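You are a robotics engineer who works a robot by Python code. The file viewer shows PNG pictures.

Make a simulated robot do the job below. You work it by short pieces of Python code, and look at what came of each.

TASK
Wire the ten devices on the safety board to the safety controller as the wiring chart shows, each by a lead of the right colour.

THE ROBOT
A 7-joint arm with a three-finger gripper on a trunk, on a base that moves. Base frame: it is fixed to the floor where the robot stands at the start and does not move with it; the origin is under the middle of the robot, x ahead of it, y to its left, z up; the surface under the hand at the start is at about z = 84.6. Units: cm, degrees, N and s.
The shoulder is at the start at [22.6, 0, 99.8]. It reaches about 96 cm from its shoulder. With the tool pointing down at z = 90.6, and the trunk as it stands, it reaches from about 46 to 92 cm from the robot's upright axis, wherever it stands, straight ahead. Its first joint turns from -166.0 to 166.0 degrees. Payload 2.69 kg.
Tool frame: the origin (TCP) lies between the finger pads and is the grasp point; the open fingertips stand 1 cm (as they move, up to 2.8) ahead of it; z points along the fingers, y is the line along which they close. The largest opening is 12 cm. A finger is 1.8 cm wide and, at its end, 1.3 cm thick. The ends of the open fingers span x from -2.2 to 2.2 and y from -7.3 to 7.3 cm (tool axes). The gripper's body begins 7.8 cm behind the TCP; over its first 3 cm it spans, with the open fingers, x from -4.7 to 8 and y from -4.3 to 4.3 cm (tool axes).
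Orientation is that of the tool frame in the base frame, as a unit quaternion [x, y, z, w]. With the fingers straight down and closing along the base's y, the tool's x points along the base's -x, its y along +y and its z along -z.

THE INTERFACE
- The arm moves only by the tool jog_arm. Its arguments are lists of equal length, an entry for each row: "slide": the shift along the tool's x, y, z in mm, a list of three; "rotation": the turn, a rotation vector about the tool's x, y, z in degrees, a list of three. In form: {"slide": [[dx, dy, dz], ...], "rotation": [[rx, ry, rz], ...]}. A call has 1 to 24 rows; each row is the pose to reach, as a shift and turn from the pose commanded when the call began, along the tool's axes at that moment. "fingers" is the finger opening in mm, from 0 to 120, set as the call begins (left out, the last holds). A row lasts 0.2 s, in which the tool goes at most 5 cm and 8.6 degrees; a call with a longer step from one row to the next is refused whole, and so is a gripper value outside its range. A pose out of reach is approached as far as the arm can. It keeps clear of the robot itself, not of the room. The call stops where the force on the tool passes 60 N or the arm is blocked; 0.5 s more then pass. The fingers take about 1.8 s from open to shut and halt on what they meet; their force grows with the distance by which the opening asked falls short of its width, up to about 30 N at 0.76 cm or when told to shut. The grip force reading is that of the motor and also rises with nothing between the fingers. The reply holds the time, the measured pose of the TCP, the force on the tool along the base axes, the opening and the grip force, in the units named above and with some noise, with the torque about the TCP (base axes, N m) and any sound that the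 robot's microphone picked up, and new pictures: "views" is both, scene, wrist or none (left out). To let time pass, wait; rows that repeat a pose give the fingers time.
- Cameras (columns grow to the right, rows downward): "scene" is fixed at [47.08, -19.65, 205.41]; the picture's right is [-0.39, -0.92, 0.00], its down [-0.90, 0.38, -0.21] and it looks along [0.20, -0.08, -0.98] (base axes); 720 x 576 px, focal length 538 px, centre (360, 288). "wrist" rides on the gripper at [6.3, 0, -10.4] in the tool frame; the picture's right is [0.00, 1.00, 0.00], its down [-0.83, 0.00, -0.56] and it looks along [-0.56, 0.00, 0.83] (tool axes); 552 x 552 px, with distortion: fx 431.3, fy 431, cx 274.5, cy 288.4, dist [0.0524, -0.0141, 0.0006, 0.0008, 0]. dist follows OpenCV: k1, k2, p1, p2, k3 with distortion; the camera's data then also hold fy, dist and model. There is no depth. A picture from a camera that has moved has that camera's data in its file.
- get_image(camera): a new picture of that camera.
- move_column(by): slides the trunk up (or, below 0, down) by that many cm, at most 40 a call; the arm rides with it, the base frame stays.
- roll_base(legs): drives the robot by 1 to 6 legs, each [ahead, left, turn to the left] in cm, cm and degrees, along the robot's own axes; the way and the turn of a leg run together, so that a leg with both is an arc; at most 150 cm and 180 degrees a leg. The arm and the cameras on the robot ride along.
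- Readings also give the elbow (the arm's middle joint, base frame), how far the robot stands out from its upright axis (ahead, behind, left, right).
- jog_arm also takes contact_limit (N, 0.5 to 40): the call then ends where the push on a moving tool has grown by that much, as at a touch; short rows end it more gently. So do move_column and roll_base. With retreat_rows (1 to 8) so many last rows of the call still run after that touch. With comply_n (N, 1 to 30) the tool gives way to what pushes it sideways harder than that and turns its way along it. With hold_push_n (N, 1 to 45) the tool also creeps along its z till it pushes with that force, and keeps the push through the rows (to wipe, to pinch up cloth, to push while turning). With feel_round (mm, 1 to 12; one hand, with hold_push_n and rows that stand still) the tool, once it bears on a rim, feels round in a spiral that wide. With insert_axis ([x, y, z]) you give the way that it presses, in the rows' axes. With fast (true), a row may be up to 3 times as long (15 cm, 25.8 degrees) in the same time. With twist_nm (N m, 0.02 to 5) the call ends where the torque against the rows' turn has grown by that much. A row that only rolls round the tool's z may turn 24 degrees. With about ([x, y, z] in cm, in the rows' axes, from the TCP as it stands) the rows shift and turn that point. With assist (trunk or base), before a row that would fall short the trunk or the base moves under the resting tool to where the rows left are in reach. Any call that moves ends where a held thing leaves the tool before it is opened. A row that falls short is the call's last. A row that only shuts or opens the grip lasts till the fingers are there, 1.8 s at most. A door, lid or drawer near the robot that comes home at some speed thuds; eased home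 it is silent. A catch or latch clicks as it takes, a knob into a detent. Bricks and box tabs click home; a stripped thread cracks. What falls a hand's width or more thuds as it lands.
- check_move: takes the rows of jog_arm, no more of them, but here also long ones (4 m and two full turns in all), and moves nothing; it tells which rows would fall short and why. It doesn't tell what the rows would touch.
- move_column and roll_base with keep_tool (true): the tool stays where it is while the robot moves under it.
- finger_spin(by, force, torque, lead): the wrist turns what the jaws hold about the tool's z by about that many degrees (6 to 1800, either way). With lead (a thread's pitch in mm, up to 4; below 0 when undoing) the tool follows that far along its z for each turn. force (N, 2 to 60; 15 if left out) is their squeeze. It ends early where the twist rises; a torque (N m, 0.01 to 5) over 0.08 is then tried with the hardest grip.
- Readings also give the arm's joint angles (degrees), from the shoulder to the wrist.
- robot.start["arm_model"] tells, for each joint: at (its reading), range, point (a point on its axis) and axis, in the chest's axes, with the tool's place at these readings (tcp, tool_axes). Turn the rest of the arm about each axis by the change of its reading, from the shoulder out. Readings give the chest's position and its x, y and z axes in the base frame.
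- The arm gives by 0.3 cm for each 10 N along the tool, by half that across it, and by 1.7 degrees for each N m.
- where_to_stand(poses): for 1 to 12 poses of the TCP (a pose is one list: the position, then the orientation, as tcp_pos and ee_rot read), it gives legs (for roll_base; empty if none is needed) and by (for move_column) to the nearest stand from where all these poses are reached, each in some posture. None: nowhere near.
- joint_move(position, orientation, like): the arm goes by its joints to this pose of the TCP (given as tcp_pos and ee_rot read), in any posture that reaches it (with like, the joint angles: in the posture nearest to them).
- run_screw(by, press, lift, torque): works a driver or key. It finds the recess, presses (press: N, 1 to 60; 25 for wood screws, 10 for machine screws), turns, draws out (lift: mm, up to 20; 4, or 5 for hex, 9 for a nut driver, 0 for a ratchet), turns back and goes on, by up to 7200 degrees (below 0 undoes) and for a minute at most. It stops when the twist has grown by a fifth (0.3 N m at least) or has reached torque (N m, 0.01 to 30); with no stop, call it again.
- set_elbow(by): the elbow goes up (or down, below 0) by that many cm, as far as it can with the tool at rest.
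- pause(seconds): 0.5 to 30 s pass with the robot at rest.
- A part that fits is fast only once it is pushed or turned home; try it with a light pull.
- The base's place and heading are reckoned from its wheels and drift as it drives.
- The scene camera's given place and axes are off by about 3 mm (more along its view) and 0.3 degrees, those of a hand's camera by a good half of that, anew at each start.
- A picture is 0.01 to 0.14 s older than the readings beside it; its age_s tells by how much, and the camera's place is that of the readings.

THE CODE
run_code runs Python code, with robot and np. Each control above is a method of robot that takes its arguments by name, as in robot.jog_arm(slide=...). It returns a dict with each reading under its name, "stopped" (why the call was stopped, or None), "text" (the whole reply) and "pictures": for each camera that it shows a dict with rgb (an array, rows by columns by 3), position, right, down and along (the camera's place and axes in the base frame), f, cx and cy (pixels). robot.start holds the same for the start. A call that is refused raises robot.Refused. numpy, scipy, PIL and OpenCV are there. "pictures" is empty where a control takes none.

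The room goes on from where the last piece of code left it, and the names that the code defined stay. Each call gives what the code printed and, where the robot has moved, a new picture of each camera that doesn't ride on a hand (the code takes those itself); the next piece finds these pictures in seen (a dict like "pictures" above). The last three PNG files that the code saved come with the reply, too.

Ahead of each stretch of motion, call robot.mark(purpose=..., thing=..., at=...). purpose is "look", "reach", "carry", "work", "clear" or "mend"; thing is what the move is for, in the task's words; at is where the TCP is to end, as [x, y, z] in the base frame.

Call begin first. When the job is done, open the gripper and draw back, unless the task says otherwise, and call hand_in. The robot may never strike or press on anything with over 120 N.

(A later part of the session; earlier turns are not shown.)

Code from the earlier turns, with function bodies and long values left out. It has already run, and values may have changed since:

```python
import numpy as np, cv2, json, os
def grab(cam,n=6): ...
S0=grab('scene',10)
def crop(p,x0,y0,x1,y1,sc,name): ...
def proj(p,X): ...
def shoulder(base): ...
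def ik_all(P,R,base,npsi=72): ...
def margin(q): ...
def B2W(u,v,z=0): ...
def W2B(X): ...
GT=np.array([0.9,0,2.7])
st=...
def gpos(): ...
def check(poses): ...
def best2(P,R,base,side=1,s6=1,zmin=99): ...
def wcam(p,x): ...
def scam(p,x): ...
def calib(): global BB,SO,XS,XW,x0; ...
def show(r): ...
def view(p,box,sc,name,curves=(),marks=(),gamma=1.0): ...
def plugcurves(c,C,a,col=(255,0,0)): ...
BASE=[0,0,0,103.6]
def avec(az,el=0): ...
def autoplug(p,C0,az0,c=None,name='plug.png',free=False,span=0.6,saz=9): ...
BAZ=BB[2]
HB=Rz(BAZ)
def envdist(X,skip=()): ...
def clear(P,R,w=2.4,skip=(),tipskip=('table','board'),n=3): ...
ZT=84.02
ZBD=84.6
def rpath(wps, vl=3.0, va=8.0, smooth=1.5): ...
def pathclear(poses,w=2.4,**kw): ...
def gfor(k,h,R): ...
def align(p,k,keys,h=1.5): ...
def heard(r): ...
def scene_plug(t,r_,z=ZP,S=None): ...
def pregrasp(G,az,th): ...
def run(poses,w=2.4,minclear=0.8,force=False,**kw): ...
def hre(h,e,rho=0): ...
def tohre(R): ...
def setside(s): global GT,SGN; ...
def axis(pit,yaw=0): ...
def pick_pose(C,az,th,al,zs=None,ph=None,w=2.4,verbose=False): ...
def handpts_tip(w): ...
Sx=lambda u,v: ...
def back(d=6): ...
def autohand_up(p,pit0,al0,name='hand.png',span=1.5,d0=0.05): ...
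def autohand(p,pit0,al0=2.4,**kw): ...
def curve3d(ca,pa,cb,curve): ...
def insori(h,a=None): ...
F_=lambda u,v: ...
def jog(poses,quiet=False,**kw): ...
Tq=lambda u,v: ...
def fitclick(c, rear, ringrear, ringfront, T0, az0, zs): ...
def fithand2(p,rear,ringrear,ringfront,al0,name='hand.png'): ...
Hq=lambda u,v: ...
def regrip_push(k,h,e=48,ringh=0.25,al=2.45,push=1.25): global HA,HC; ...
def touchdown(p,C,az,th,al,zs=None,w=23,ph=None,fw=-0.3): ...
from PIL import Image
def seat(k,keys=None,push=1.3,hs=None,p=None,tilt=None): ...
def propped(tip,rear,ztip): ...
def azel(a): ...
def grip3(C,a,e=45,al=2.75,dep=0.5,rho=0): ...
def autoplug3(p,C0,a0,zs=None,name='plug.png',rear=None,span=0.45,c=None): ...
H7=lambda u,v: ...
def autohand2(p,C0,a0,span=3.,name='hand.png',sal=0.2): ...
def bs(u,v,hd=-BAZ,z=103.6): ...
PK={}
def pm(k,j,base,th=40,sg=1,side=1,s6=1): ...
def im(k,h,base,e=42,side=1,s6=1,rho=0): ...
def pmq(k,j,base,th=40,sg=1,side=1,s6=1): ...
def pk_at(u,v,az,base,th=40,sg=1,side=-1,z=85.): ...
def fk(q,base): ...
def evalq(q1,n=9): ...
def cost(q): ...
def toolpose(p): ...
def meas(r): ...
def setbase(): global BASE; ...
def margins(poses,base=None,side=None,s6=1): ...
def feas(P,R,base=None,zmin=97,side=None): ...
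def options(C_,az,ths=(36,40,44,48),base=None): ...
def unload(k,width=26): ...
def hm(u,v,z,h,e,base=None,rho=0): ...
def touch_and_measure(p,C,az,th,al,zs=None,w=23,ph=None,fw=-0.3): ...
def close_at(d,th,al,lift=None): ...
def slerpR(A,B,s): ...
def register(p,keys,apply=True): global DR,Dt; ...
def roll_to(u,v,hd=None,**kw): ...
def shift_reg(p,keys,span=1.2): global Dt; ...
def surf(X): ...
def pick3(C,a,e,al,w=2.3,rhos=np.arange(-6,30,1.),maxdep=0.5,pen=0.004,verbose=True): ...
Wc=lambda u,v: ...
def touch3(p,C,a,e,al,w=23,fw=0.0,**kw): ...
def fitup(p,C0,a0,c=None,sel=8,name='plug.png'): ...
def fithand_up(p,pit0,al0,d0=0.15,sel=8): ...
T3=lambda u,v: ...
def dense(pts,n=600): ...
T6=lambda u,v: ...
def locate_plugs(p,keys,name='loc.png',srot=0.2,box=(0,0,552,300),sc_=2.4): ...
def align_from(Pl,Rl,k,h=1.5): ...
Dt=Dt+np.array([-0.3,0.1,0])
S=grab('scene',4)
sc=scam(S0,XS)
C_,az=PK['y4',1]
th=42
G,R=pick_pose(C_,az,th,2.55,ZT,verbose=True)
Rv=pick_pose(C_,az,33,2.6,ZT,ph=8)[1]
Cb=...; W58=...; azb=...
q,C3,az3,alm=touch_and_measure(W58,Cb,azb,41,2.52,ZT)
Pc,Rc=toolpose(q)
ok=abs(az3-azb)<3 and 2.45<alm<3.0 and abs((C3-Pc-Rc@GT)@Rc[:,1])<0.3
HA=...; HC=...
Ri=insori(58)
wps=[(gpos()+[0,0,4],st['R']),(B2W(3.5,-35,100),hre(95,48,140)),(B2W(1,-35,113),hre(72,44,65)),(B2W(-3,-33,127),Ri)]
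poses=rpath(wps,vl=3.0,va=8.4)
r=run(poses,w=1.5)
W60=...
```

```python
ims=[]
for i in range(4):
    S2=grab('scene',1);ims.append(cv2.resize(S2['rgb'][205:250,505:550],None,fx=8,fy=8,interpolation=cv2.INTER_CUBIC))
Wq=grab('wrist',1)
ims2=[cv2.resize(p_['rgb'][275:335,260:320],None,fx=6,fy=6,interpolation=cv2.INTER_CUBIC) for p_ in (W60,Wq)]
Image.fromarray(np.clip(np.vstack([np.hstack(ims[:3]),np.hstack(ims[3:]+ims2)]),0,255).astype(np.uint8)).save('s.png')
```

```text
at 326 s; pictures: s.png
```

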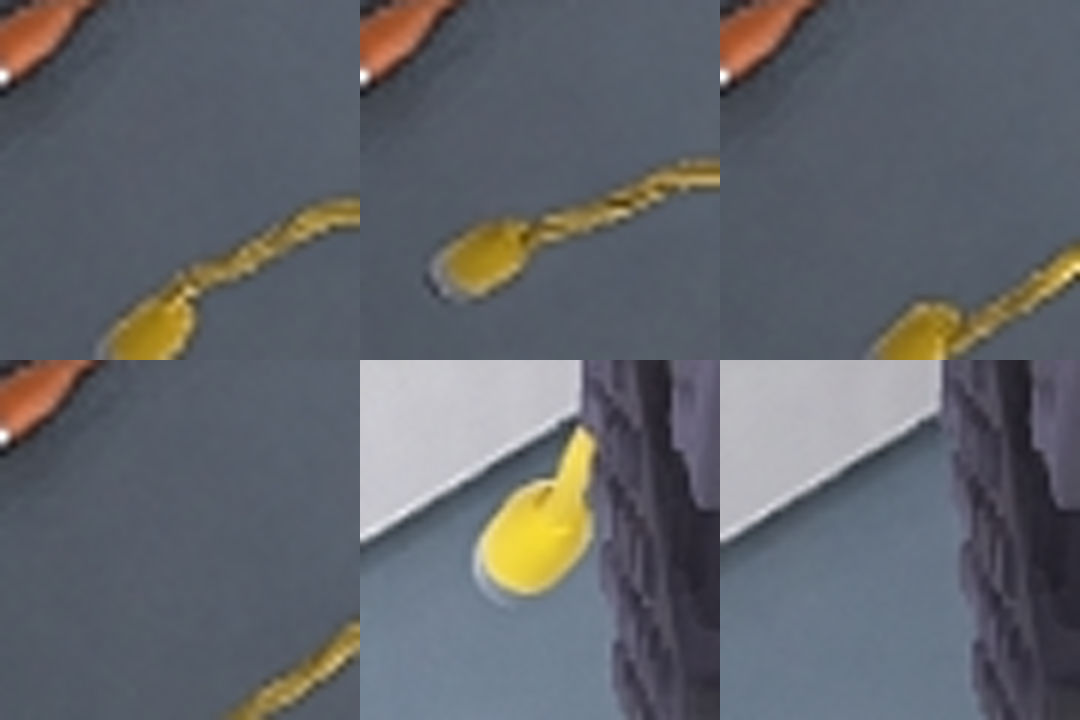

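```python
HC2,HA2=autohand2(W60,HC,HA)
for h in (20,35,50,65,80):
    Ri=insori(h);print(h,clear(SO['A']-Ri@HC,Ri,1.5,n=3),clear(SO['A']-Ri@HC,Ri,2.4,tipskip=('A',),n=1),feas(SO['A']-Ri@HC,Ri))
poses=rpath([(B2W(-16,-16,129),insori(75)),(B2W(-22,2,130),insori(90)),(B2W(-21,22,130),insori(92)),(B2W(-6,35,126),insori(80)),(B2W(10,38,121),insori(62))],vl=3.2,smooth=2.5)
r=run(poses,w=1.5)
if r: W61=grab('wrist',1);crop(W61,0,0,552,552,1.5,'w.png')
```

```text
in hand: pitch 39.7 yaw -1.2 along 2.62 depth 0.07 y 0.03 score 6.40 [-1.16 -0.03  4.32]
20 [(0.25, 'tips', 'A'), (1.73, 'tips', 'Atop'), (2.89, 'palm', 'plug1')] [(1.73, 'tips', 'Atop')] 29
35 [(0.25, 'tips', 'A'), (1.21, 'box', 'plug1'), (1.23, 'tips', 'Atop')] [(1.21, 'box', 'plug1')] 35
50 [(0.25, 'tips', 'A'), (0.92, 'tips', 'Atop'), (1.2, 'box', 'plug1')] [(0.61, 'tips', 'Atop')] 41
65 [(0.25, 'tips', 'A'), (0.84, 'tips', 'Atop'), (1.23, 'links', 'plugB')] [(0.43, 'tips', 'Atop')] 43
80 [(0.25, 'tips', 'A'), (0.92, 'tips', 'Atop'), (1.3, 'box', 'plugB')] [(0.47, 'tips', 'Atop')] 44
32 rows; clear (22.69, 'tips', 'chart', 31) margins [14, 16, 16, 16, 17, 17, 18, 19, 19, 18, 19, 18, 18, 18, 18, 18, 17, 17, 18, 17, 17, 18, 19, 19, 20, 21, 22, 22, 23, 23, 24, 24]
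every row is in reach
t 333.0 tcp [49.62, -20.6, 130.74] F [0.7, -0.7, 0.1] T [-0.04, -0.02, -0.02] grip 1.5 29.9 q [52.1, 115.3, -32.9, 100.2, -45.7, 83.0, 3.5] elb [39.66, -62.42, 119.65]
   err [-0.14  0.21 -0.33] [-0.07 -0.   -0.28]
t 336.8 tcp [86.01, -0.63, 121.75] F [-0.3, 1.2, 0.5] T [-0.01, -0.01, -0.02] grip 1.5 29.7 q [-2.2, 114.7, -68.7, 40.6, -88.8, 72.9, -0.4] elb [50.88, -34.15, 117.65]
   err [ 0.15  0.18 -0.32] [-0.28  0.11 -0.12]
at 337 s; pictures: scene, hand.png, w.png
```

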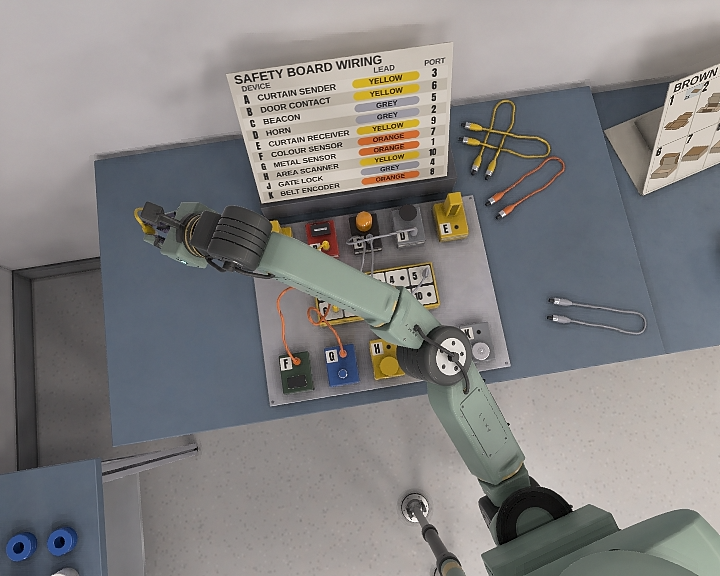

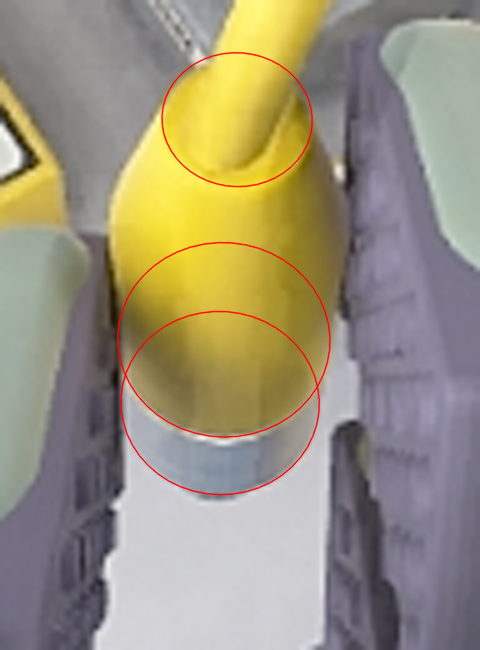

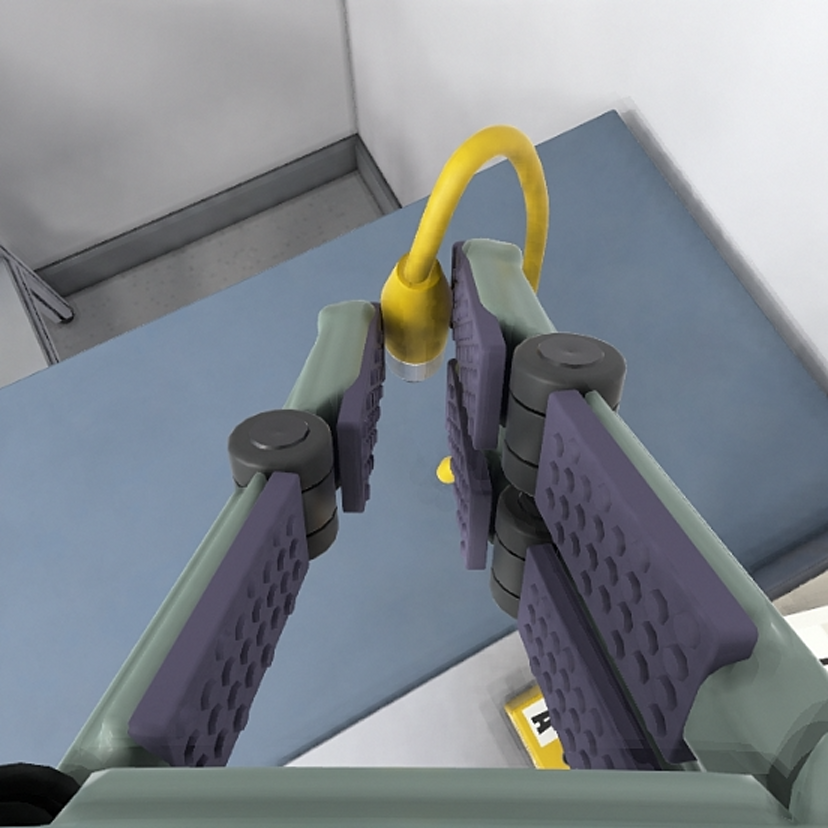

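```python
HC,HA=HC2,HA2;Ri=insori(84)
poses=rpath([(B2W(11,39,113),insori(68)),(B2W(11,30,104),insori(80)),(B2W(11.6,21,100),Ri),(gfor('A',5.0,Ri),Ri)],vl=2.5)
r=run(poses,w=1.5,minclear=0.5)
if r:
    W62=grab('wrist',1);crop(W62,0,0,552,552,2,'w.png');S2=grab('scene',2);fs=view(S2,(170,180,330,320),6,'s.png');HC2,HA2=autohand2(W62,HC,HA)
```

```text
16 rows; clear (1.08, 'tips', 'Atop', 15) margins [25, 27, 29, 32, 33, 35, 36, 37, 39, 40, 41, 41, 41, 42, 43, 43]
every row is in reach
t 344.3 tcp [84.5, -19.2, 96.65] F [0.7, 0.6, -0.8] T [-0.01, 0.05, 0.0] grip 1.5 30.3 q [32.7, 81.6, -63.5, 78.7, -81.8, 68.9, -29.5] elb [50.48, -55.56, 97.7]
   err [-0.1   0.03 -0.16] [-0.22 -0.21 -0.08]
in hand: pitch 40.0 yaw -1.0 along 2.65 depth 0.07 y 0.03 score 6.79 [-1.17 -0.02  4.35]
at 344 s; pictures: scene, w.png, s.png, hand.png
```

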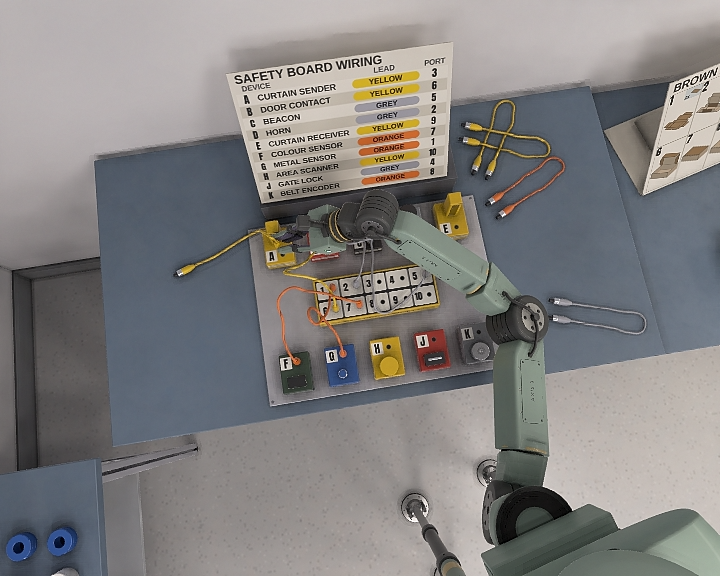

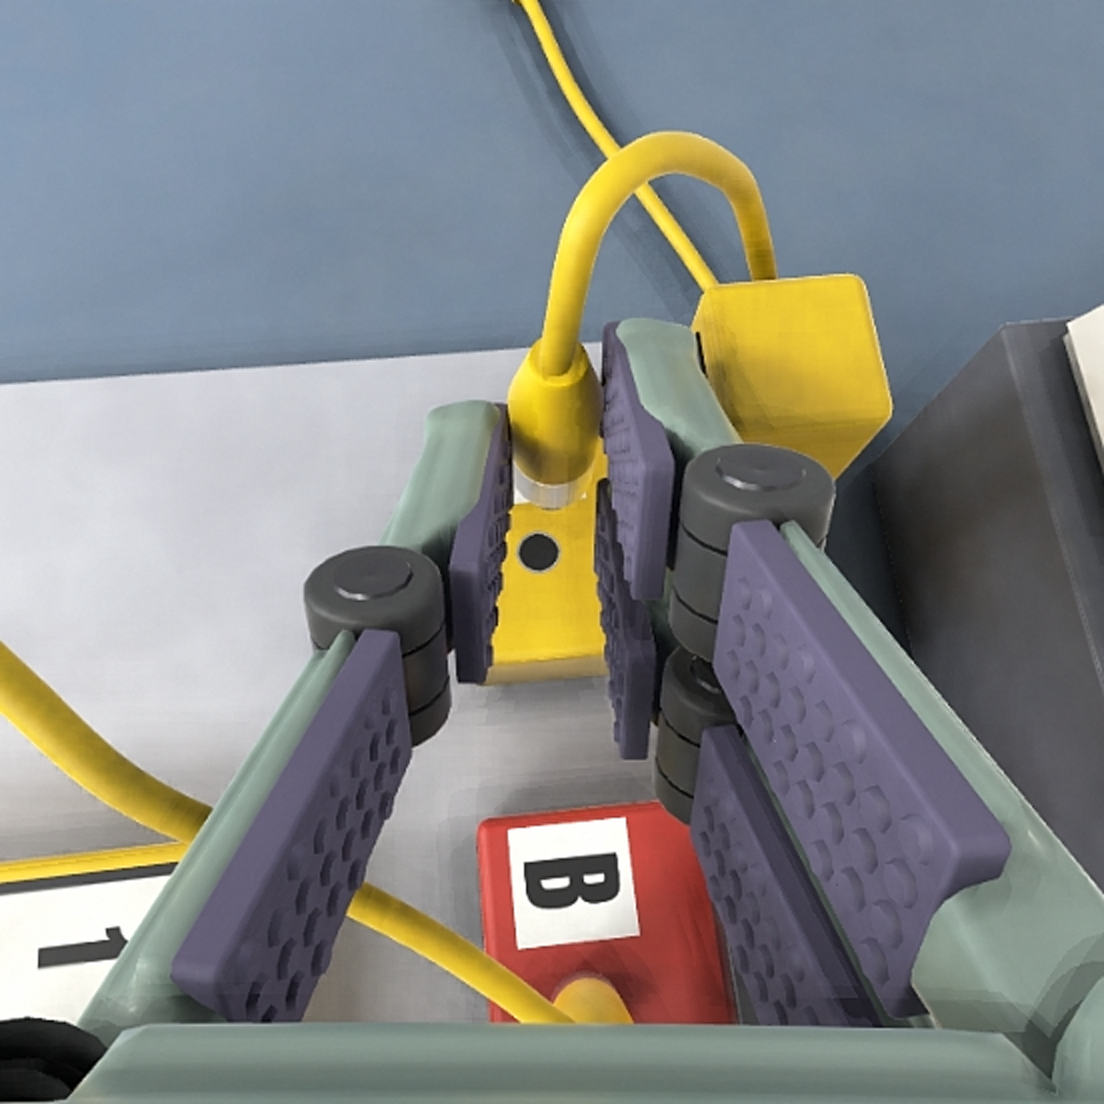

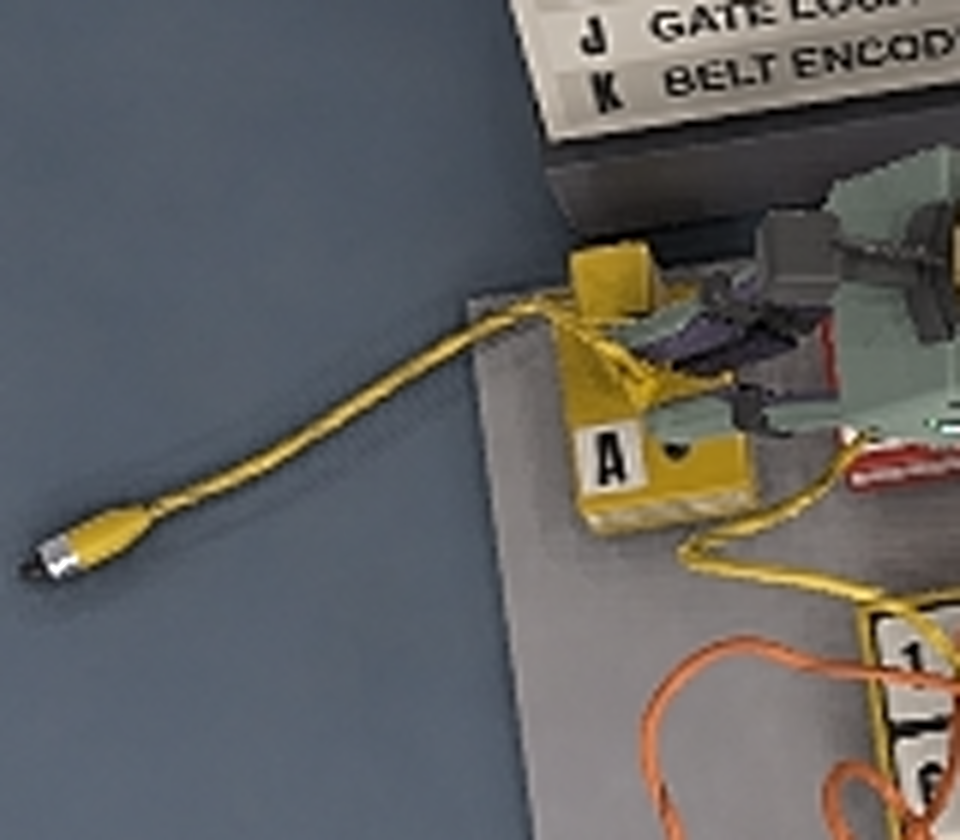

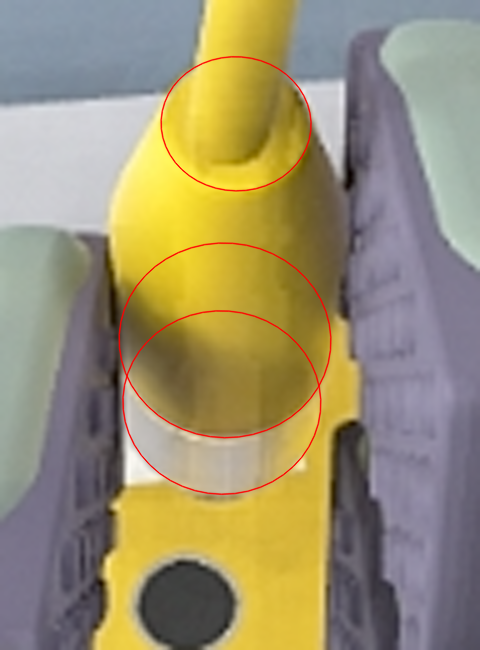

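```python
def armpts(q,base):
    P,R,E,Wr=fk(np.array(q),base);Sh=shoulder(base)
    return np.vstack([Sh+np.outer(np.linspace(.3,1,8),E-Sh),E+np.outer(np.linspace(0,1,12),Wr-E)]),np.r_[np.full(6,5.5),7,7,7,7,np.full(8,5.),6,6.5]
def armclear(q=None,base=None,n=3):
    q=st['last']['joint angles'] if q is None else q;base=(BASE[:3]+[st['last']['chest position'][2]+.15]) if base is None else base
    X,rad=armpts(q,base);D=envdist(X);B=W2B(X)
    s0=np.array([14.3,-66.9,84]);e1=np.array([.19,-.98,0]);e2=np.array([14.9,3,24.5]);L=np.linalg.norm(e2);e2/=L
    D['sign']=np.linalg.norm(B-s0-np.outer(np.clip((B-s0)@e1,0,45),e1)-np.outer(np.clip((B-s0)@e2,0,L),e2),axis=1)
    return sorted((round(float((d-rad).min()),1),k,int((d-rad).argmin())) for k,d in D.items())[:n]
print(W2B(np.array(st['last']['elbow'])),armclear())
P,R=SO['A']-Ri@HC,Ri;b=BASE[:3]+[st['last']['chest position'][2]+.15]
q,E=ik_all(P,R,b,144);d=np.linalg.norm(q-np.array(st['last']['joint angles']),axis=1);i=d.argmin();print(np.round(q[i]),W2B(E[i]),armclear(q[i]))
ok=(q[:,2]<0)&(q[:,5]>0)&(q[:,1]>0)
for j in np.where(ok)[0][::3]: print(np.round(q[j]),W2B(E[j]),int(margin(q[j])),armclear(q[j],n=1))
```

```text
[-12.15 -26.42  97.7 ] [(1.7, 'Ktop', 6), (3.2, 'K', 7), (6.4, 'board', 7)]
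[ 35.  78. -67.  81. -83.  66. -31.] [-13.03 -26.21  95.37] [(-0.1, 'Ktop', 6), (1.0, 'K', 7), (3.7, 'plug5', 14)]
[  29.  124. -129.   81.   10.   36.  -80.] [-16.43 -21.89 119.82] 0 [(7.7, 'plugC', 19)]
[  32.  120. -121.   81.   -2.   36.  -71.] [-15.75 -23.69 117.94] 4 [(7.7, 'plugC', 19)]
[  34.  115. -114.   81.  -14.   36.  -63.] [-15.13 -25.23 115.82] 8 [(7.7, 'plugC', 19)]
[  36.  111. -108.   81.  -26.   38.  -56.] [-14.56 -26.49 113.51] 13 [(7.7, 'plugC', 19)]
[  38.  106. -102.   81.  -37.   41.  -49.] [-14.07 -27.45 111.04] 17 [(7.7, 'plugC', 19)]
[ 38. 101. -96.  81. -47.  44. -44.] [-13.66 -28.08 108.46] 22 [(7.7, 'plugC', 19)]
[ 39.  96. -90.  81. -55.  48. -40.] [-13.34 -28.37 105.8 ] 27 [(7.7, 'plugC', 19)]
[ 38.  92. -84.  81. -63.  52. -36.] [-13.12 -28.33 103.12] 32 [(7.0, 'Ktop', 6)]
[ 38.  87. -79.  81. -70.  56. -34.] [-12.99 -27.95 100.45] 37 [(4.7, 'Ktop', 6)]
[ 36.  82. -73.  81. -77.  61. -32.] [-12.96 -27.24  97.85] 41 [(2.3, 'Ktop', 6)]
[ 35.  78. -67.  81. -83.  66. -31.] [-13.03 -26.21  95.37] 46 [(-0.1, 'Ktop', 6)]
[ 33.  73. -60.  81. -89.  70. -31.] [-13.2  -24.88  93.03] 44 [(-2.5, 'Ktop', 6)]
[ 30.  69. -54.  81. -95.  75. -31.] [-13.46 -23.27  90.89] 39 [(-4.9, 'Ktop', 6)]
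[  26.   65.  -47.   81. -100.   80.  -32.] [-13.82 -21.4   88.98] 34 [(-7.0, 'Ktop', 6)]
[  22.   62.  -39.   81. -106.   85.  -33.] [-14.26 -19.32  87.33] 30 [(-7.9, 'Ktop', 6)]
[  18.   59.  -31.   81. -111.   89.  -34.] [-14.78 -17.06  85.97] 25 [(-7.9, 'K', 7)]
[  13.   57.  -23.   81. -117.   94.  -36.] [-15.37 -14.65  84.92] 21 [(-6.7, 'board', 7)]
[   7.   56.  -14.   81. -123.   98.  -39.] [-16.02 -12.13  84.21] 16 [(-8.5, 'J', 9)]
[   1.   55.   -5.   81. -129.  102.  -42.] [-16.72  -9.56  83.84] 13 [(-9.2, 'J', 9)]
at 344 s; pictures: none, as the robot has not moved
```

```python
def track(poses,q0=None):
    q0=np.array(st['last']['joint angles'] if q0 is None else q0);b=BASE[:3]+[st['last']['chest position'][2]+.15];out=[]
    for P,R in poses:
        q,E=ik_all(P,R,b,360)
        if not len(q): out.append(q0);continue
        m=margin(q);d=np.linalg.norm(q-q0,axis=1)+np.maximum(0,10-m)*0.6;q0=q[d.argmin()];out.append(q0)
    return out
def run(poses,w=2.4,minclear=0.8,force=False,**kw):
    pc=pathclear(poses,w);m=margins(poses);qs=track(poses);ac=min(armclear(q,n=1)[0]+(i,) for i,q in enumerate(qs))
    print(len(poses),'rows; clear',pc,'arm',ac,'margins',m,'q end',np.round(qs[-1]));r=check(poses)
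    if ('every row' not in r['text'] or pc[0]<minclear or ac[0]<3) and not force: print('NOT RUN');return None
    r=jog(poses,**kw);print('arm clear now',armclear(n=1));return r
def elbow_up(by):
    r=robot.set_elbow(by=by);st['last']=r;show(r);print(armclear());return r
r=elbow_up(11)
W62=grab('wrist',1)
r=align(W62,'A',['A']);print(armclear())
p=seat('A');print(heard(st['last']),armclear())
view(p,(100,0,500,400),2.5,'w.png');S2=grab('scene',3);fs=view(S2,(150,180,330,320),6,'s.png')
```

```text
t 345.6 tcp [84.54, -19.2, 96.61] F [0.2, -0.5, -0.1] T [-0.02, 0.03, 0.02] grip 1.5 29.4 q [37.5, 101.3, -89.2, 78.8, -51.5, 49.6, -39.0] elb [49.04, -57.29, 109.18]
[(12.0, 'Ktop', 6), (12.5, 'plug5', 15), (12.7, 'plugC', 19)]
holes {'A': ([-0.22, 0.12], 106)}
locate shift [ 0.22 -0.12 -0.   -0.   -0.   -0.  ] res 0.00
now: ring - hole [ 0.21 -0.04  4.81] axis [ 0.   -0.01 -1.  ]
t 346.7 tcp [84.45, -19.1, 93.32] F [-0.6, 0.1, 0.7] T [-0.05, 0.05, 0.0] grip 1.5 30.3 q [38.1, 98.4, -90.7, 80.5, -53.0, 47.2, -39.6] elb [49.19, -57.96, 107.41]
   err [-0.15  0.13  0.01] [0.3  0.23 0.14]
[(9.3, 'plugC', 19), (9.6, 'plug5', 15), (10.5, 'Ktop', 6)]
holes {}
ring - hole [0.  0.  1.5]
t 348.6 tcp [84.36, -19.16, 92.46] F [0.2, 0.6, 1.3] T [0.06, 0.0, 0.01] grip 1.5 30.4 q [38.2, 97.7, -91.1, 80.7, -53.5, 46.5, -39.9] elb [48.86, -57.96, 106.5]
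   err [-0.24  0.07  0.05] [ 0.33 -0.    0.05]
finger gap 0.25, tilt 3 -> 0.35
t 351.2 tcp [84.43, -19.05, 91.55] F [0.7, -1.1, 15.7] T [0.33, -0.05, 0.01] grip 1.5 29.9 q [37.2, 98.4, -92.5, 80.2, -54.4, 46.9, -39.0] elb [49.24, -57.13, 107.0]
   extra {'heard': 'snap'} 
   err [-0.19  0.13  0.9 ] [ 1.1  -0.5  -0.07]
snap [(8.1, 'plugC', 19), (8.9, 'plug5', 15), (9.3, 'plug2', 19)]
at 351 s; pictures: scene, w.png, s.png
```

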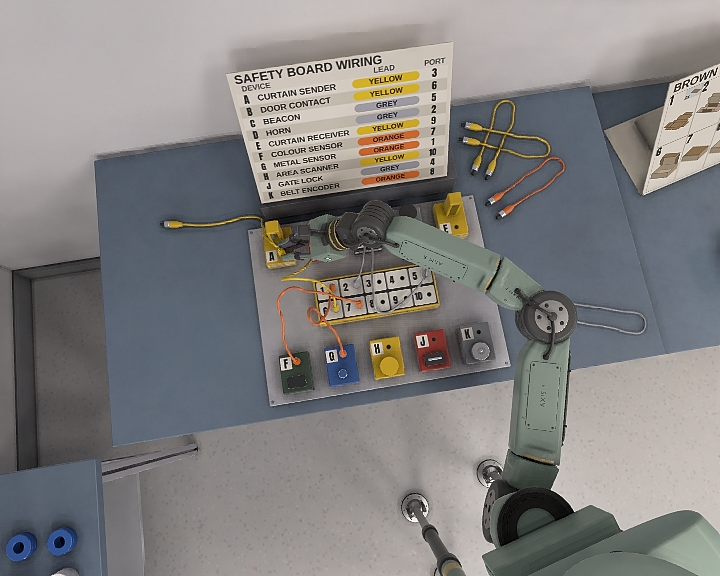

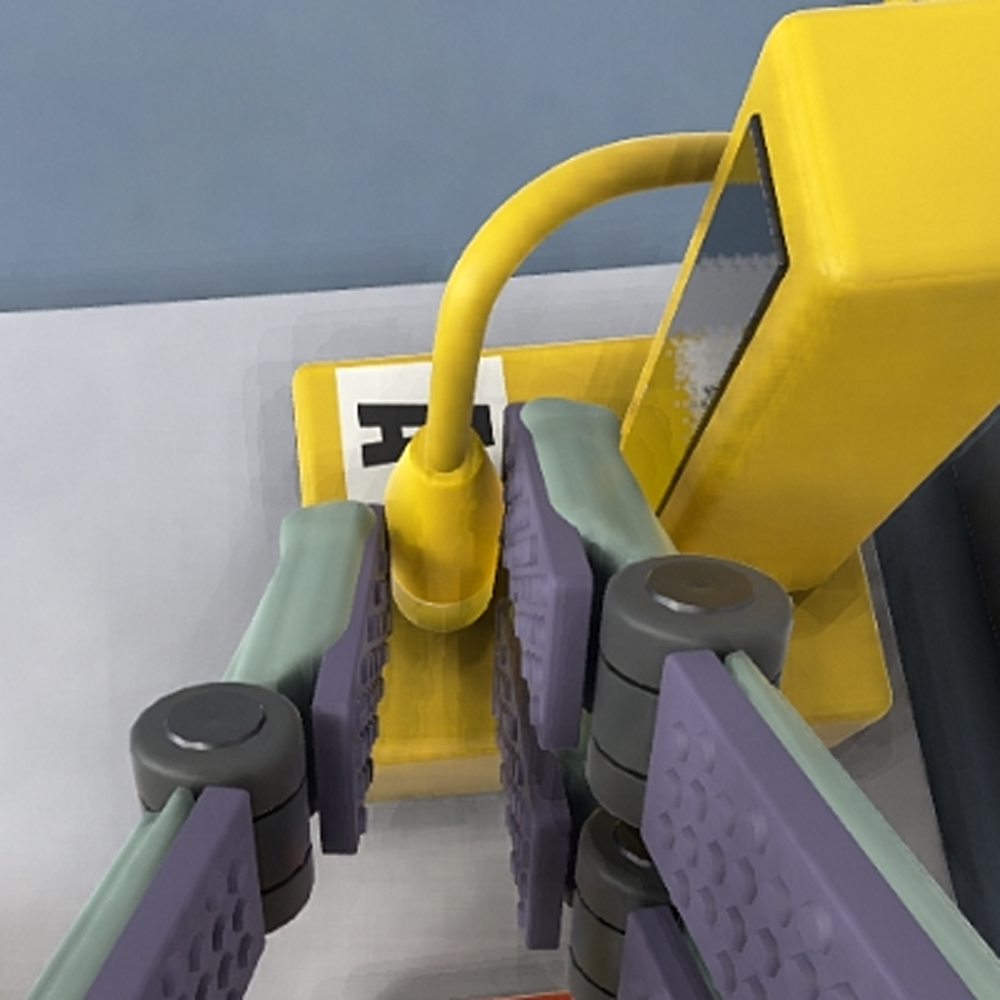

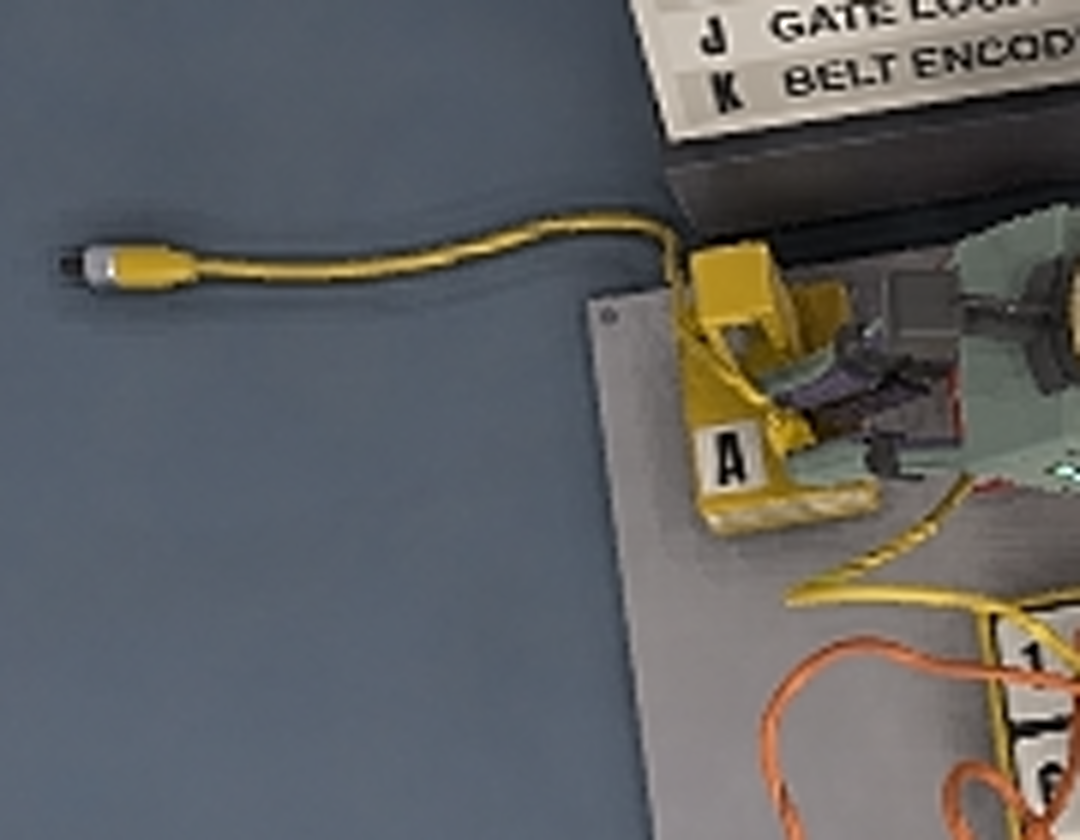

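```python
C_,az=scene_plug(fs(60,267),fs(197,267));print(W2B(C_),az-BAZ)
setside(1);G,R=pick_pose(C_,az,41,2.52,ZT,verbose=True);print(clear(G-R@GT,R,n=3))
for uv in ((-58,-10),(-58,0),(-62,-5),(-62,5),(-66,5),(-66,12)):
    b=bs(*uv,14,102.5);m,q,E=best2(G-R@GT,R,b,-1,1,100);print(uv,int(m),None if q is None else (np.round(q),W2B(E),armclear(q,b,n=2)),[im('3',h,b,side=-1) for h in (45,60,75,90,105)])
for h in (30,45,60,75,90,105,120):
    R_=hre(h,42);P=SO['3']+[0,0,2.7]-R_@GT;print(h,clear(P,R_,2.4,tipskip=('ctl',),n=2))
```

```text
[25.08 46.73 84.76] 80.61619455479122
roll 14.0 depth 0.17
[(-1.42, 'wrist', 'chart'), (2.94, 'links', 'table'), (4.33, 'cam', 'chart')]
(-58, -10) 30 (array([  6.,  93., -95.,  37., -48.,  64., 141.]), array([ -1.02,   4.02, 104.28]), [(-2.4, 'chart', 19), (3.9, 'plug2', 9)]) [-1, 8, 17, 26, 31]
(-58, 0) 29 (array([ 23.,  95., -95.,  57., -47.,  62., 142.]), array([ -0.13,   3.  , 105.18]), [(-2.4, 'chart', 19), (4.3, 'Atop', 15)]) [8, 17, 27, 30, 24]
(-62, -5) 19 (array([   1.,   97., -123.,   21.,  -15.,   70.,  126.]), array([ -5.72,  11.32, 105.19]), [(-2.4, 'chart', 19), (4.2, 'Atop', 16)]) [9, 18, 28, 34, 26]
(-62, 5) 34 (array([ 23.,  89., -85.,  46., -56.,  72., 137.]), array([ -4.01,   8.28, 102.49]), [(-2.4, 'chart', 19), (2.3, 'plug6', 9)]) [19, 29, 34, 26, 19]
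(-66, 5) -1 None [25, 35, 33, 26, 17]
(-66, 12) 25 (array([  18.,   98., -119.,   28.,  -18.,   77.,  117.]), array([ -8.12,  17.84, 106.01]), [(-2.4, 'chart', 19), (4.8, 'Atop', 16)]) [34, 35, 29, 20, 12]
30 [(2.54, 'tips', 'plug2'), (3.26, 'links', 'ctl')]
45 [(3.12, 'tips', 'plug2'), (3.25, 'links', 'plug5')]
60 [(1.71, 'links', 'plug5'), (2.64, 'palm', 'plug5')]
75 [(1.57, 'box', 'plug5'), (1.93, 'links', 'plug5')]
90 [(1.18, 'box', 'plug5'), (2.45, 'palm', 'plug5')]
105 [(1.57, 'box', 'plug5'), (2.45, 'palm', 'plug5')]
120 [(2.58, 'box', 'plugD'), (2.64, 'palm', 'plug5')]
at 351 s; pictures: none, as the robot has not moved
```

```python
setside(-1);G,R=pick_pose(C_,az,42,2.55,ZT,verbose=True);print(clear(G-R@GT,R,n=3),tohre(R))
def fam(P,R,b,step=4,zmin=100):
    q,E=ik_all(P,R,b,144);ok=(q[:,2]<0)&(q[:,5]>0)&(q[:,1]>0)&(E[:,2]>zmin)&(margin(q)>8)
    return [(int(margin(q[j])),np.round(W2B(E[j])).tolist(),armclear(q[j],b,n=1)[0][:2],int(q[j][6])) for j in np.where(ok)[0][::step]]
for uv in ((-58,-10),(-60,-5),(-58,0),(-62,5)):
    b=bs(*uv,14,102.5);print(uv,fam(G-R@GT,R,b))
    print('    ',[im('3',h,b,side=-1,rho=180) for h in (30,45,60,75,90,105,120)])
for h in (30,45,60,75,90,105,120):
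    R_=hre(h,42,180);P=SO['3']+[0,0,2.6]-R_@GT;print(h,clear(P,R_,2.4,tipskip=('ctl',),n=2))
```

```text
roll 15.0 depth 0.17
[(2.82, 'links', 'table'), (3.84, 'wrist', 'chart'), (4.51, 'wrist', 'Atop')] [ 64.6  45.9 -21.8]
(-58, -10) [(8, [-3.0, 0.0, 116.0], (4.0, 'chart'), -33), (13, [-2.0, -1.0, 113.0], (4.0, 'chart'), -25), (19, [-1.0, -2.0, 111.0], (3.9, 'Atop'), -20), (24, [-0.0, -3.0, 108.0], (3.6, 'Atop'), -17), (30, [-0.0, -4.0, 104.0], (3.3, 'Atop'), -17), (36, [0.0, -4.0, 101.0], (2.5, 'plug2'), -17)]
     [-1, -1, 8, 17, 26, 31, 24]
(-60, -5) [(8, [-5.0, 2.0, 116.0], (4.0, 'chart'), -43), (13, [-4.0, 0.0, 114.0], (4.0, 'chart'), -33), (18, [-3.0, -1.0, 111.0], (4.0, 'Atop'), -27), (24, [-2.0, -2.0, 108.0], (3.7, 'Atop'), -23), (30, [-2.0, -2.0, 104.0], (3.4, 'Atop'), -22), (36, [-2.0, -2.0, 101.0], (2.1, 'plug7'), -22)]
     [-1, 6, 15, 24, 34, 26, 19]
(-58, 0) [(9, [-3.0, 1.0, 116.0], (4.0, 'chart'), -32), (15, [-2.0, -1.0, 113.0], (4.0, 'chart'), -25), (22, [-1.0, -2.0, 109.0], (3.8, 'Atop'), -21), (28, [-1.0, -3.0, 106.0], (3.4, 'Atop'), -19), (35, [-1.0, -3.0, 102.0], (2.8, 'plug2'), -19)]
     [-1, 8, 17, 27, 30, 24, 16]
(-62, 5) [(9, [-7.0, 4.0, 116.0], (4.0, 'chart'), -52), (15, [-6.0, 2.0, 113.0], (4.0, 'chart'), -42), (21, [-6.0, 1.0, 110.0], (3.9, 'Atop'), -36), (27, [-6.0, 0.0, 106.0], (3.6, 'Atop'), -33), (33, [-6.0, -0.0, 103.0], (2.6, 'plug7'), -31)]
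     [6, 19, 29, 34, 26, 19, 11]
30 [(1.99, 'tips', 'plug2'), (3.16, 'links', 'ctl')]
45 [(2.37, 'tips', 'plug2'), (3.16, 'links', 'ctl')]
60 [(2.55, 'palm', 'plug5'), (2.76, 'links', 'plug5')]
75 [(2.35, 'palm', 'plug5'), (3.16, 'links', 'ctl')]
90 [(2.35, 'palm', 'plug5'), (3.01, 'links', 'plug5')]
105 [(1.86, 'links', 'plug5'), (2.35, 'palm', 'plug5')]
120 [(1.66, 'links', 'plug5'), (2.09, 'cam', 'plugD')]
at 351 s; pictures: none, as the robot has not moved
```

```python
setside(1);unload('A',width=23)
setside(-1);Rv=pick_pose(C_,az,38,2.6,ZT,ph=10)[1]
robot.mark(purpose='reach',thing='yellow lead, second plug (for port 3)',at=[float(v) for v in np.round(G-R@GT,1)])
poses=rpath([back(6),(B2W(12.5,15,104),Rv)],vl=3.2)
r=run(poses,w=2.3,minclear=0.3)
if r:
    d=B2W(-62,5,0)-[BASE[0],BASE[1],0]
    for s in (.33,.66,1):
        b=[BASE[0]+d[0]*s,BASE[1]+d[1]*s,BASE[2],st['last']['chest position'][2]+.15];print(armclear(base=b,n=2),clear(st['P']+d*s,st['R'],n=2))
```

```text
t 351.8 tcp [84.45, -19.03, 91.57] F [1.8, 1.1, 7.4] T [0.2, -0.08, -0.02] grip 1.5 29.7 q [37.1, 98.6, -92.4, 80.0, -54.3, 47.4, -38.8] elb [49.41, -57.22, 107.17]
   err [-0.17  0.15  0.26] [ 0.66 -0.31 -0.1 ]
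7 rows; clear (0.35, 'tips', 'plugA', 0) arm (9.1, 'plugC', 19, 0) margins [43, 44, 42, 39, 35, 32, 31] q end [ 39. 116. -87.  77. -56.  60. -31.]
every row is in reach
t 354.8 tcp [83.87, -22.46, 106.36] F [0.2, -0.2, -0.4] T [0.0, 0.0, 0.02] grip 2.24 0.0 q [37.0, 113.1, -83.5, 76.0, -60.4, 63.4, -29.1] elb [47.51, -55.63, 116.5]
   err [ 0.1   0.01 -0.28] [-0.33  0.22  0.12]
arm clear now [(17.3, 'Ktop', 3)]
[(16.8, 'Ktop', 3), (17.1, 'Jtop', 2)] [(8.05, 'tips', 'Atop'), (9.93, 'tips', 'chart')]
[(15.0, 'Htop', 2), (16.3, 'Jtop', 2)] [(8.22, 'tips', 'chart'), (9.76, 'links', 'chart')]
[(14.2, 'Htop', 2), (14.3, 'Gtop', 1)] [(10.49, 'palm', 'chart'), (11.27, 'links', 'chart')]
at 355 s; pictures: scene
```

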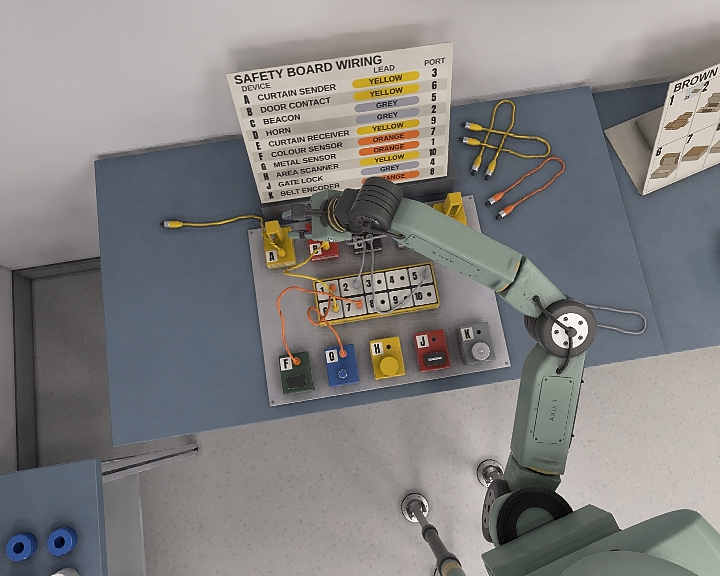

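```python
r=roll_to(-62,4)
W63=grab('wrist',1);view(W63,(0,0,552,552),1.5,'w0.png',plugcurves(wcam(W63,XW),C_,avec(az)),marks=[(proj(wcam(W63,XW),[B2W(20.4,27.75,ZBD)]),(255,0,0))])
poses=rpath([(G+[0,0,6.5]-1.0*avec(az),Rv)],vl=3.0)
r=run(poses,w=2.3,minclear=2)
if r:
    W63=grab('wrist',1);view(W63,(0,0,552,552),1.5,'w.png',plugcurves(wcam(W63,XW),C_,avec(az)));Cb,azb=autoplug(W63,C_,az,free=True,span=1.0)
```

```text
t 357.6 tcp [97.45, 1.9, 106.38] F [-0.8, 0.0, -0.1] T [-0.01, 0.02, -0.01] grip 2.24 0.1 q [36.7, 113.3, -83.7, 75.7, -60.4, 63.7, -29.2] elb [60.73, -31.34, 116.74]
base [-61.99   3.85   0.  ] 13.97868439433738
grip at [ 19.89  41.91 103.85]
7 rows; clear (5.99, 'wrist', 'chart', 6) arm (6.4, 'chart', 19, 6) margins [31, 32, 34, 36, 38, 39, 40] q end [ 32. 103. -93.  72. -65.  54. -34.]
every row is in reach
t 359.5 tcp [102.26, 2.09, 93.53] F [0.0, -0.1, -1.0] T [0.04, -0.01, 0.0] grip 2.24 0.0 q [32.6, 100.2, -88.5, 72.4, -70.3, 56.9, -32.4] elb [64.24, -30.52, 108.42]
   err [ 0.07  0.02 -0.2 ] [-0.21  0.19 -0.13]
arm clear now [(6.5, 'chart', 19)]
free fit [ 0.54  0.44  1.93  0.   -0.  ] score 7.08
plug ring front [103.77   7.36  84.76] [24.69 47.35 84.76] az 68.8 shift [0.54 0.44 1.92] score 7.08
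at 359 s; pictures: scene, w0.png, w.png, plug.png
```

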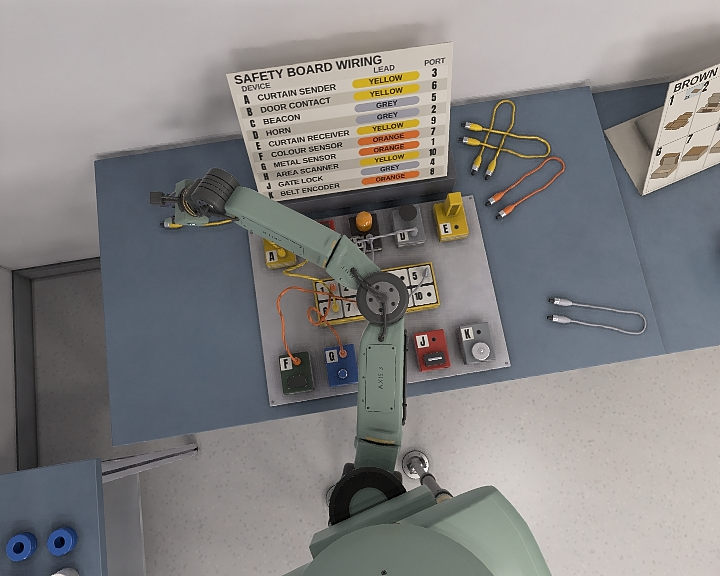

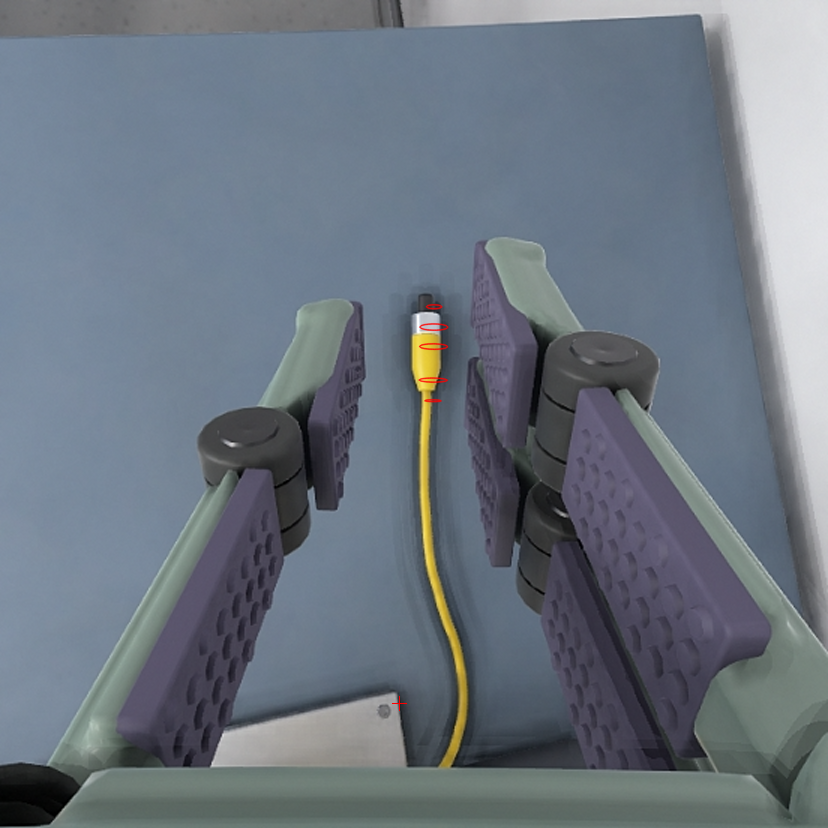

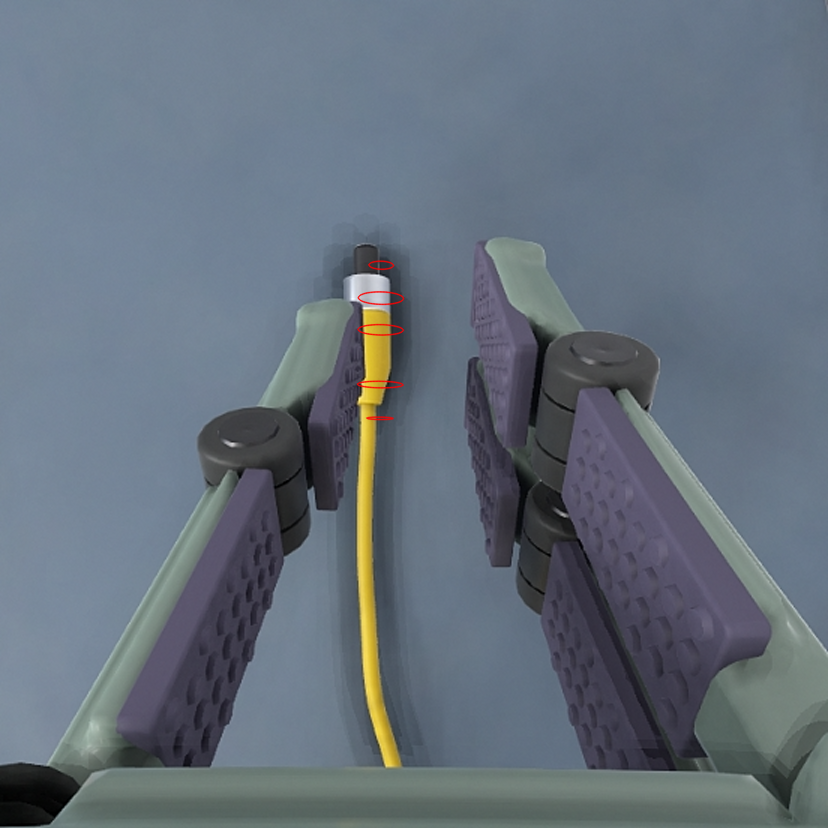

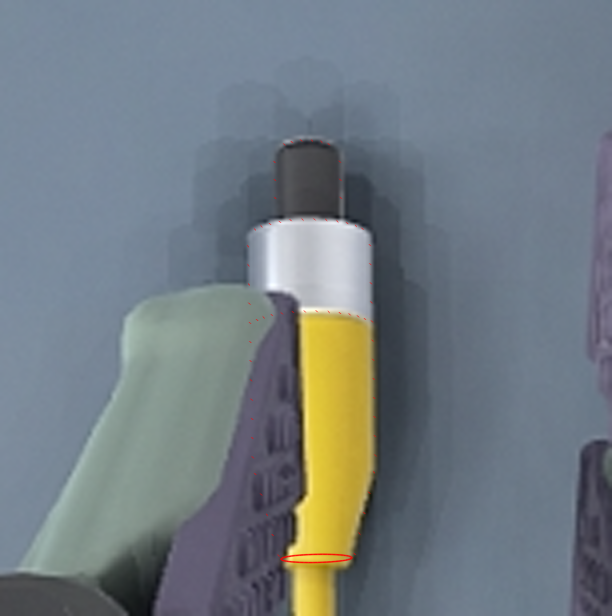

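```python
dd=HB@np.array([0.2,-0.6,0]);Dt=Dt+dd;Cb=Cb+dd;setbase()
G,R=pick_pose(Cb,azb,42,2.6,ZT);print(clear(G-R@GT,R,n=3),armclear(track([(G-R@GT,R)])[0]))
q,C3,az3,alm=touch_and_measure(W63,Cb,azb,42,2.6,ZT,fw=0);print(armclear())
```

```text
base [-61.79   3.27   0.  ] 13.97868439433738
[(2.82, 'links', 'table'), (3.6, 'wrist', 'chart'), (4.37, 'wrist', 'Atop')] [(3.3, 'Atop', 18), (3.6, 'chart', 19), (4.2, 'plug7', 9)]
roll 15.0 depth 0.17
clear (3.18, 'links', 'table', 4) margin 41
every row is in reach
t 360.9 tcp [102.21, 3.39, 87.24] F [0.5, -0.1, -0.5] T [-0.01, 0.0, 0.01] grip 2.24 0.1 q [34.8, 94.0, -91.8, 78.7, -77.0, 45.4, -34.5] elb [64.07, -31.98, 104.48]
   err [ 0.04 -0.09 -0.22] [ 0.09 -0.1   0.27]
t 362.2 tcp [102.22, 3.44, 87.16] F [0.4, 0.8, 0.1] T [0.0, 0.03, 0.01] grip 2.24 0.1 q [34.9, 93.9, -91.9, 78.7, -77.0, 45.4, -34.5] elb [64.07, -31.98, 104.48]
   extra {'stopped in row 4': "the force on the tool changed by as much as was asked; the commanded pose now lies on the row's line, as far along as the tool got"} 
   err [ 0.05 -0.04  0.5 ] [ 0.06 -0.01  0.19]
grip point - plan [-0.04  0.08  0.19] [0.   0.   0.19]
free fit [-0.    0.05 -0.63 -0.45  0.24] score 9.22
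plug ring front [103.89   6.81  84.76] [24.93 46.84 84.76] az 68.3 shift [ 0.1  -0.02 -0.5 ] score 8.84
along 2.64 lat 0.06 dyaw -0.5
[(3.3, 'Atop', 18), (3.8, 'chart', 19), (4.4, 'plug7', 9)]
at 362 s; pictures: scene, touch.png, plug.png
```

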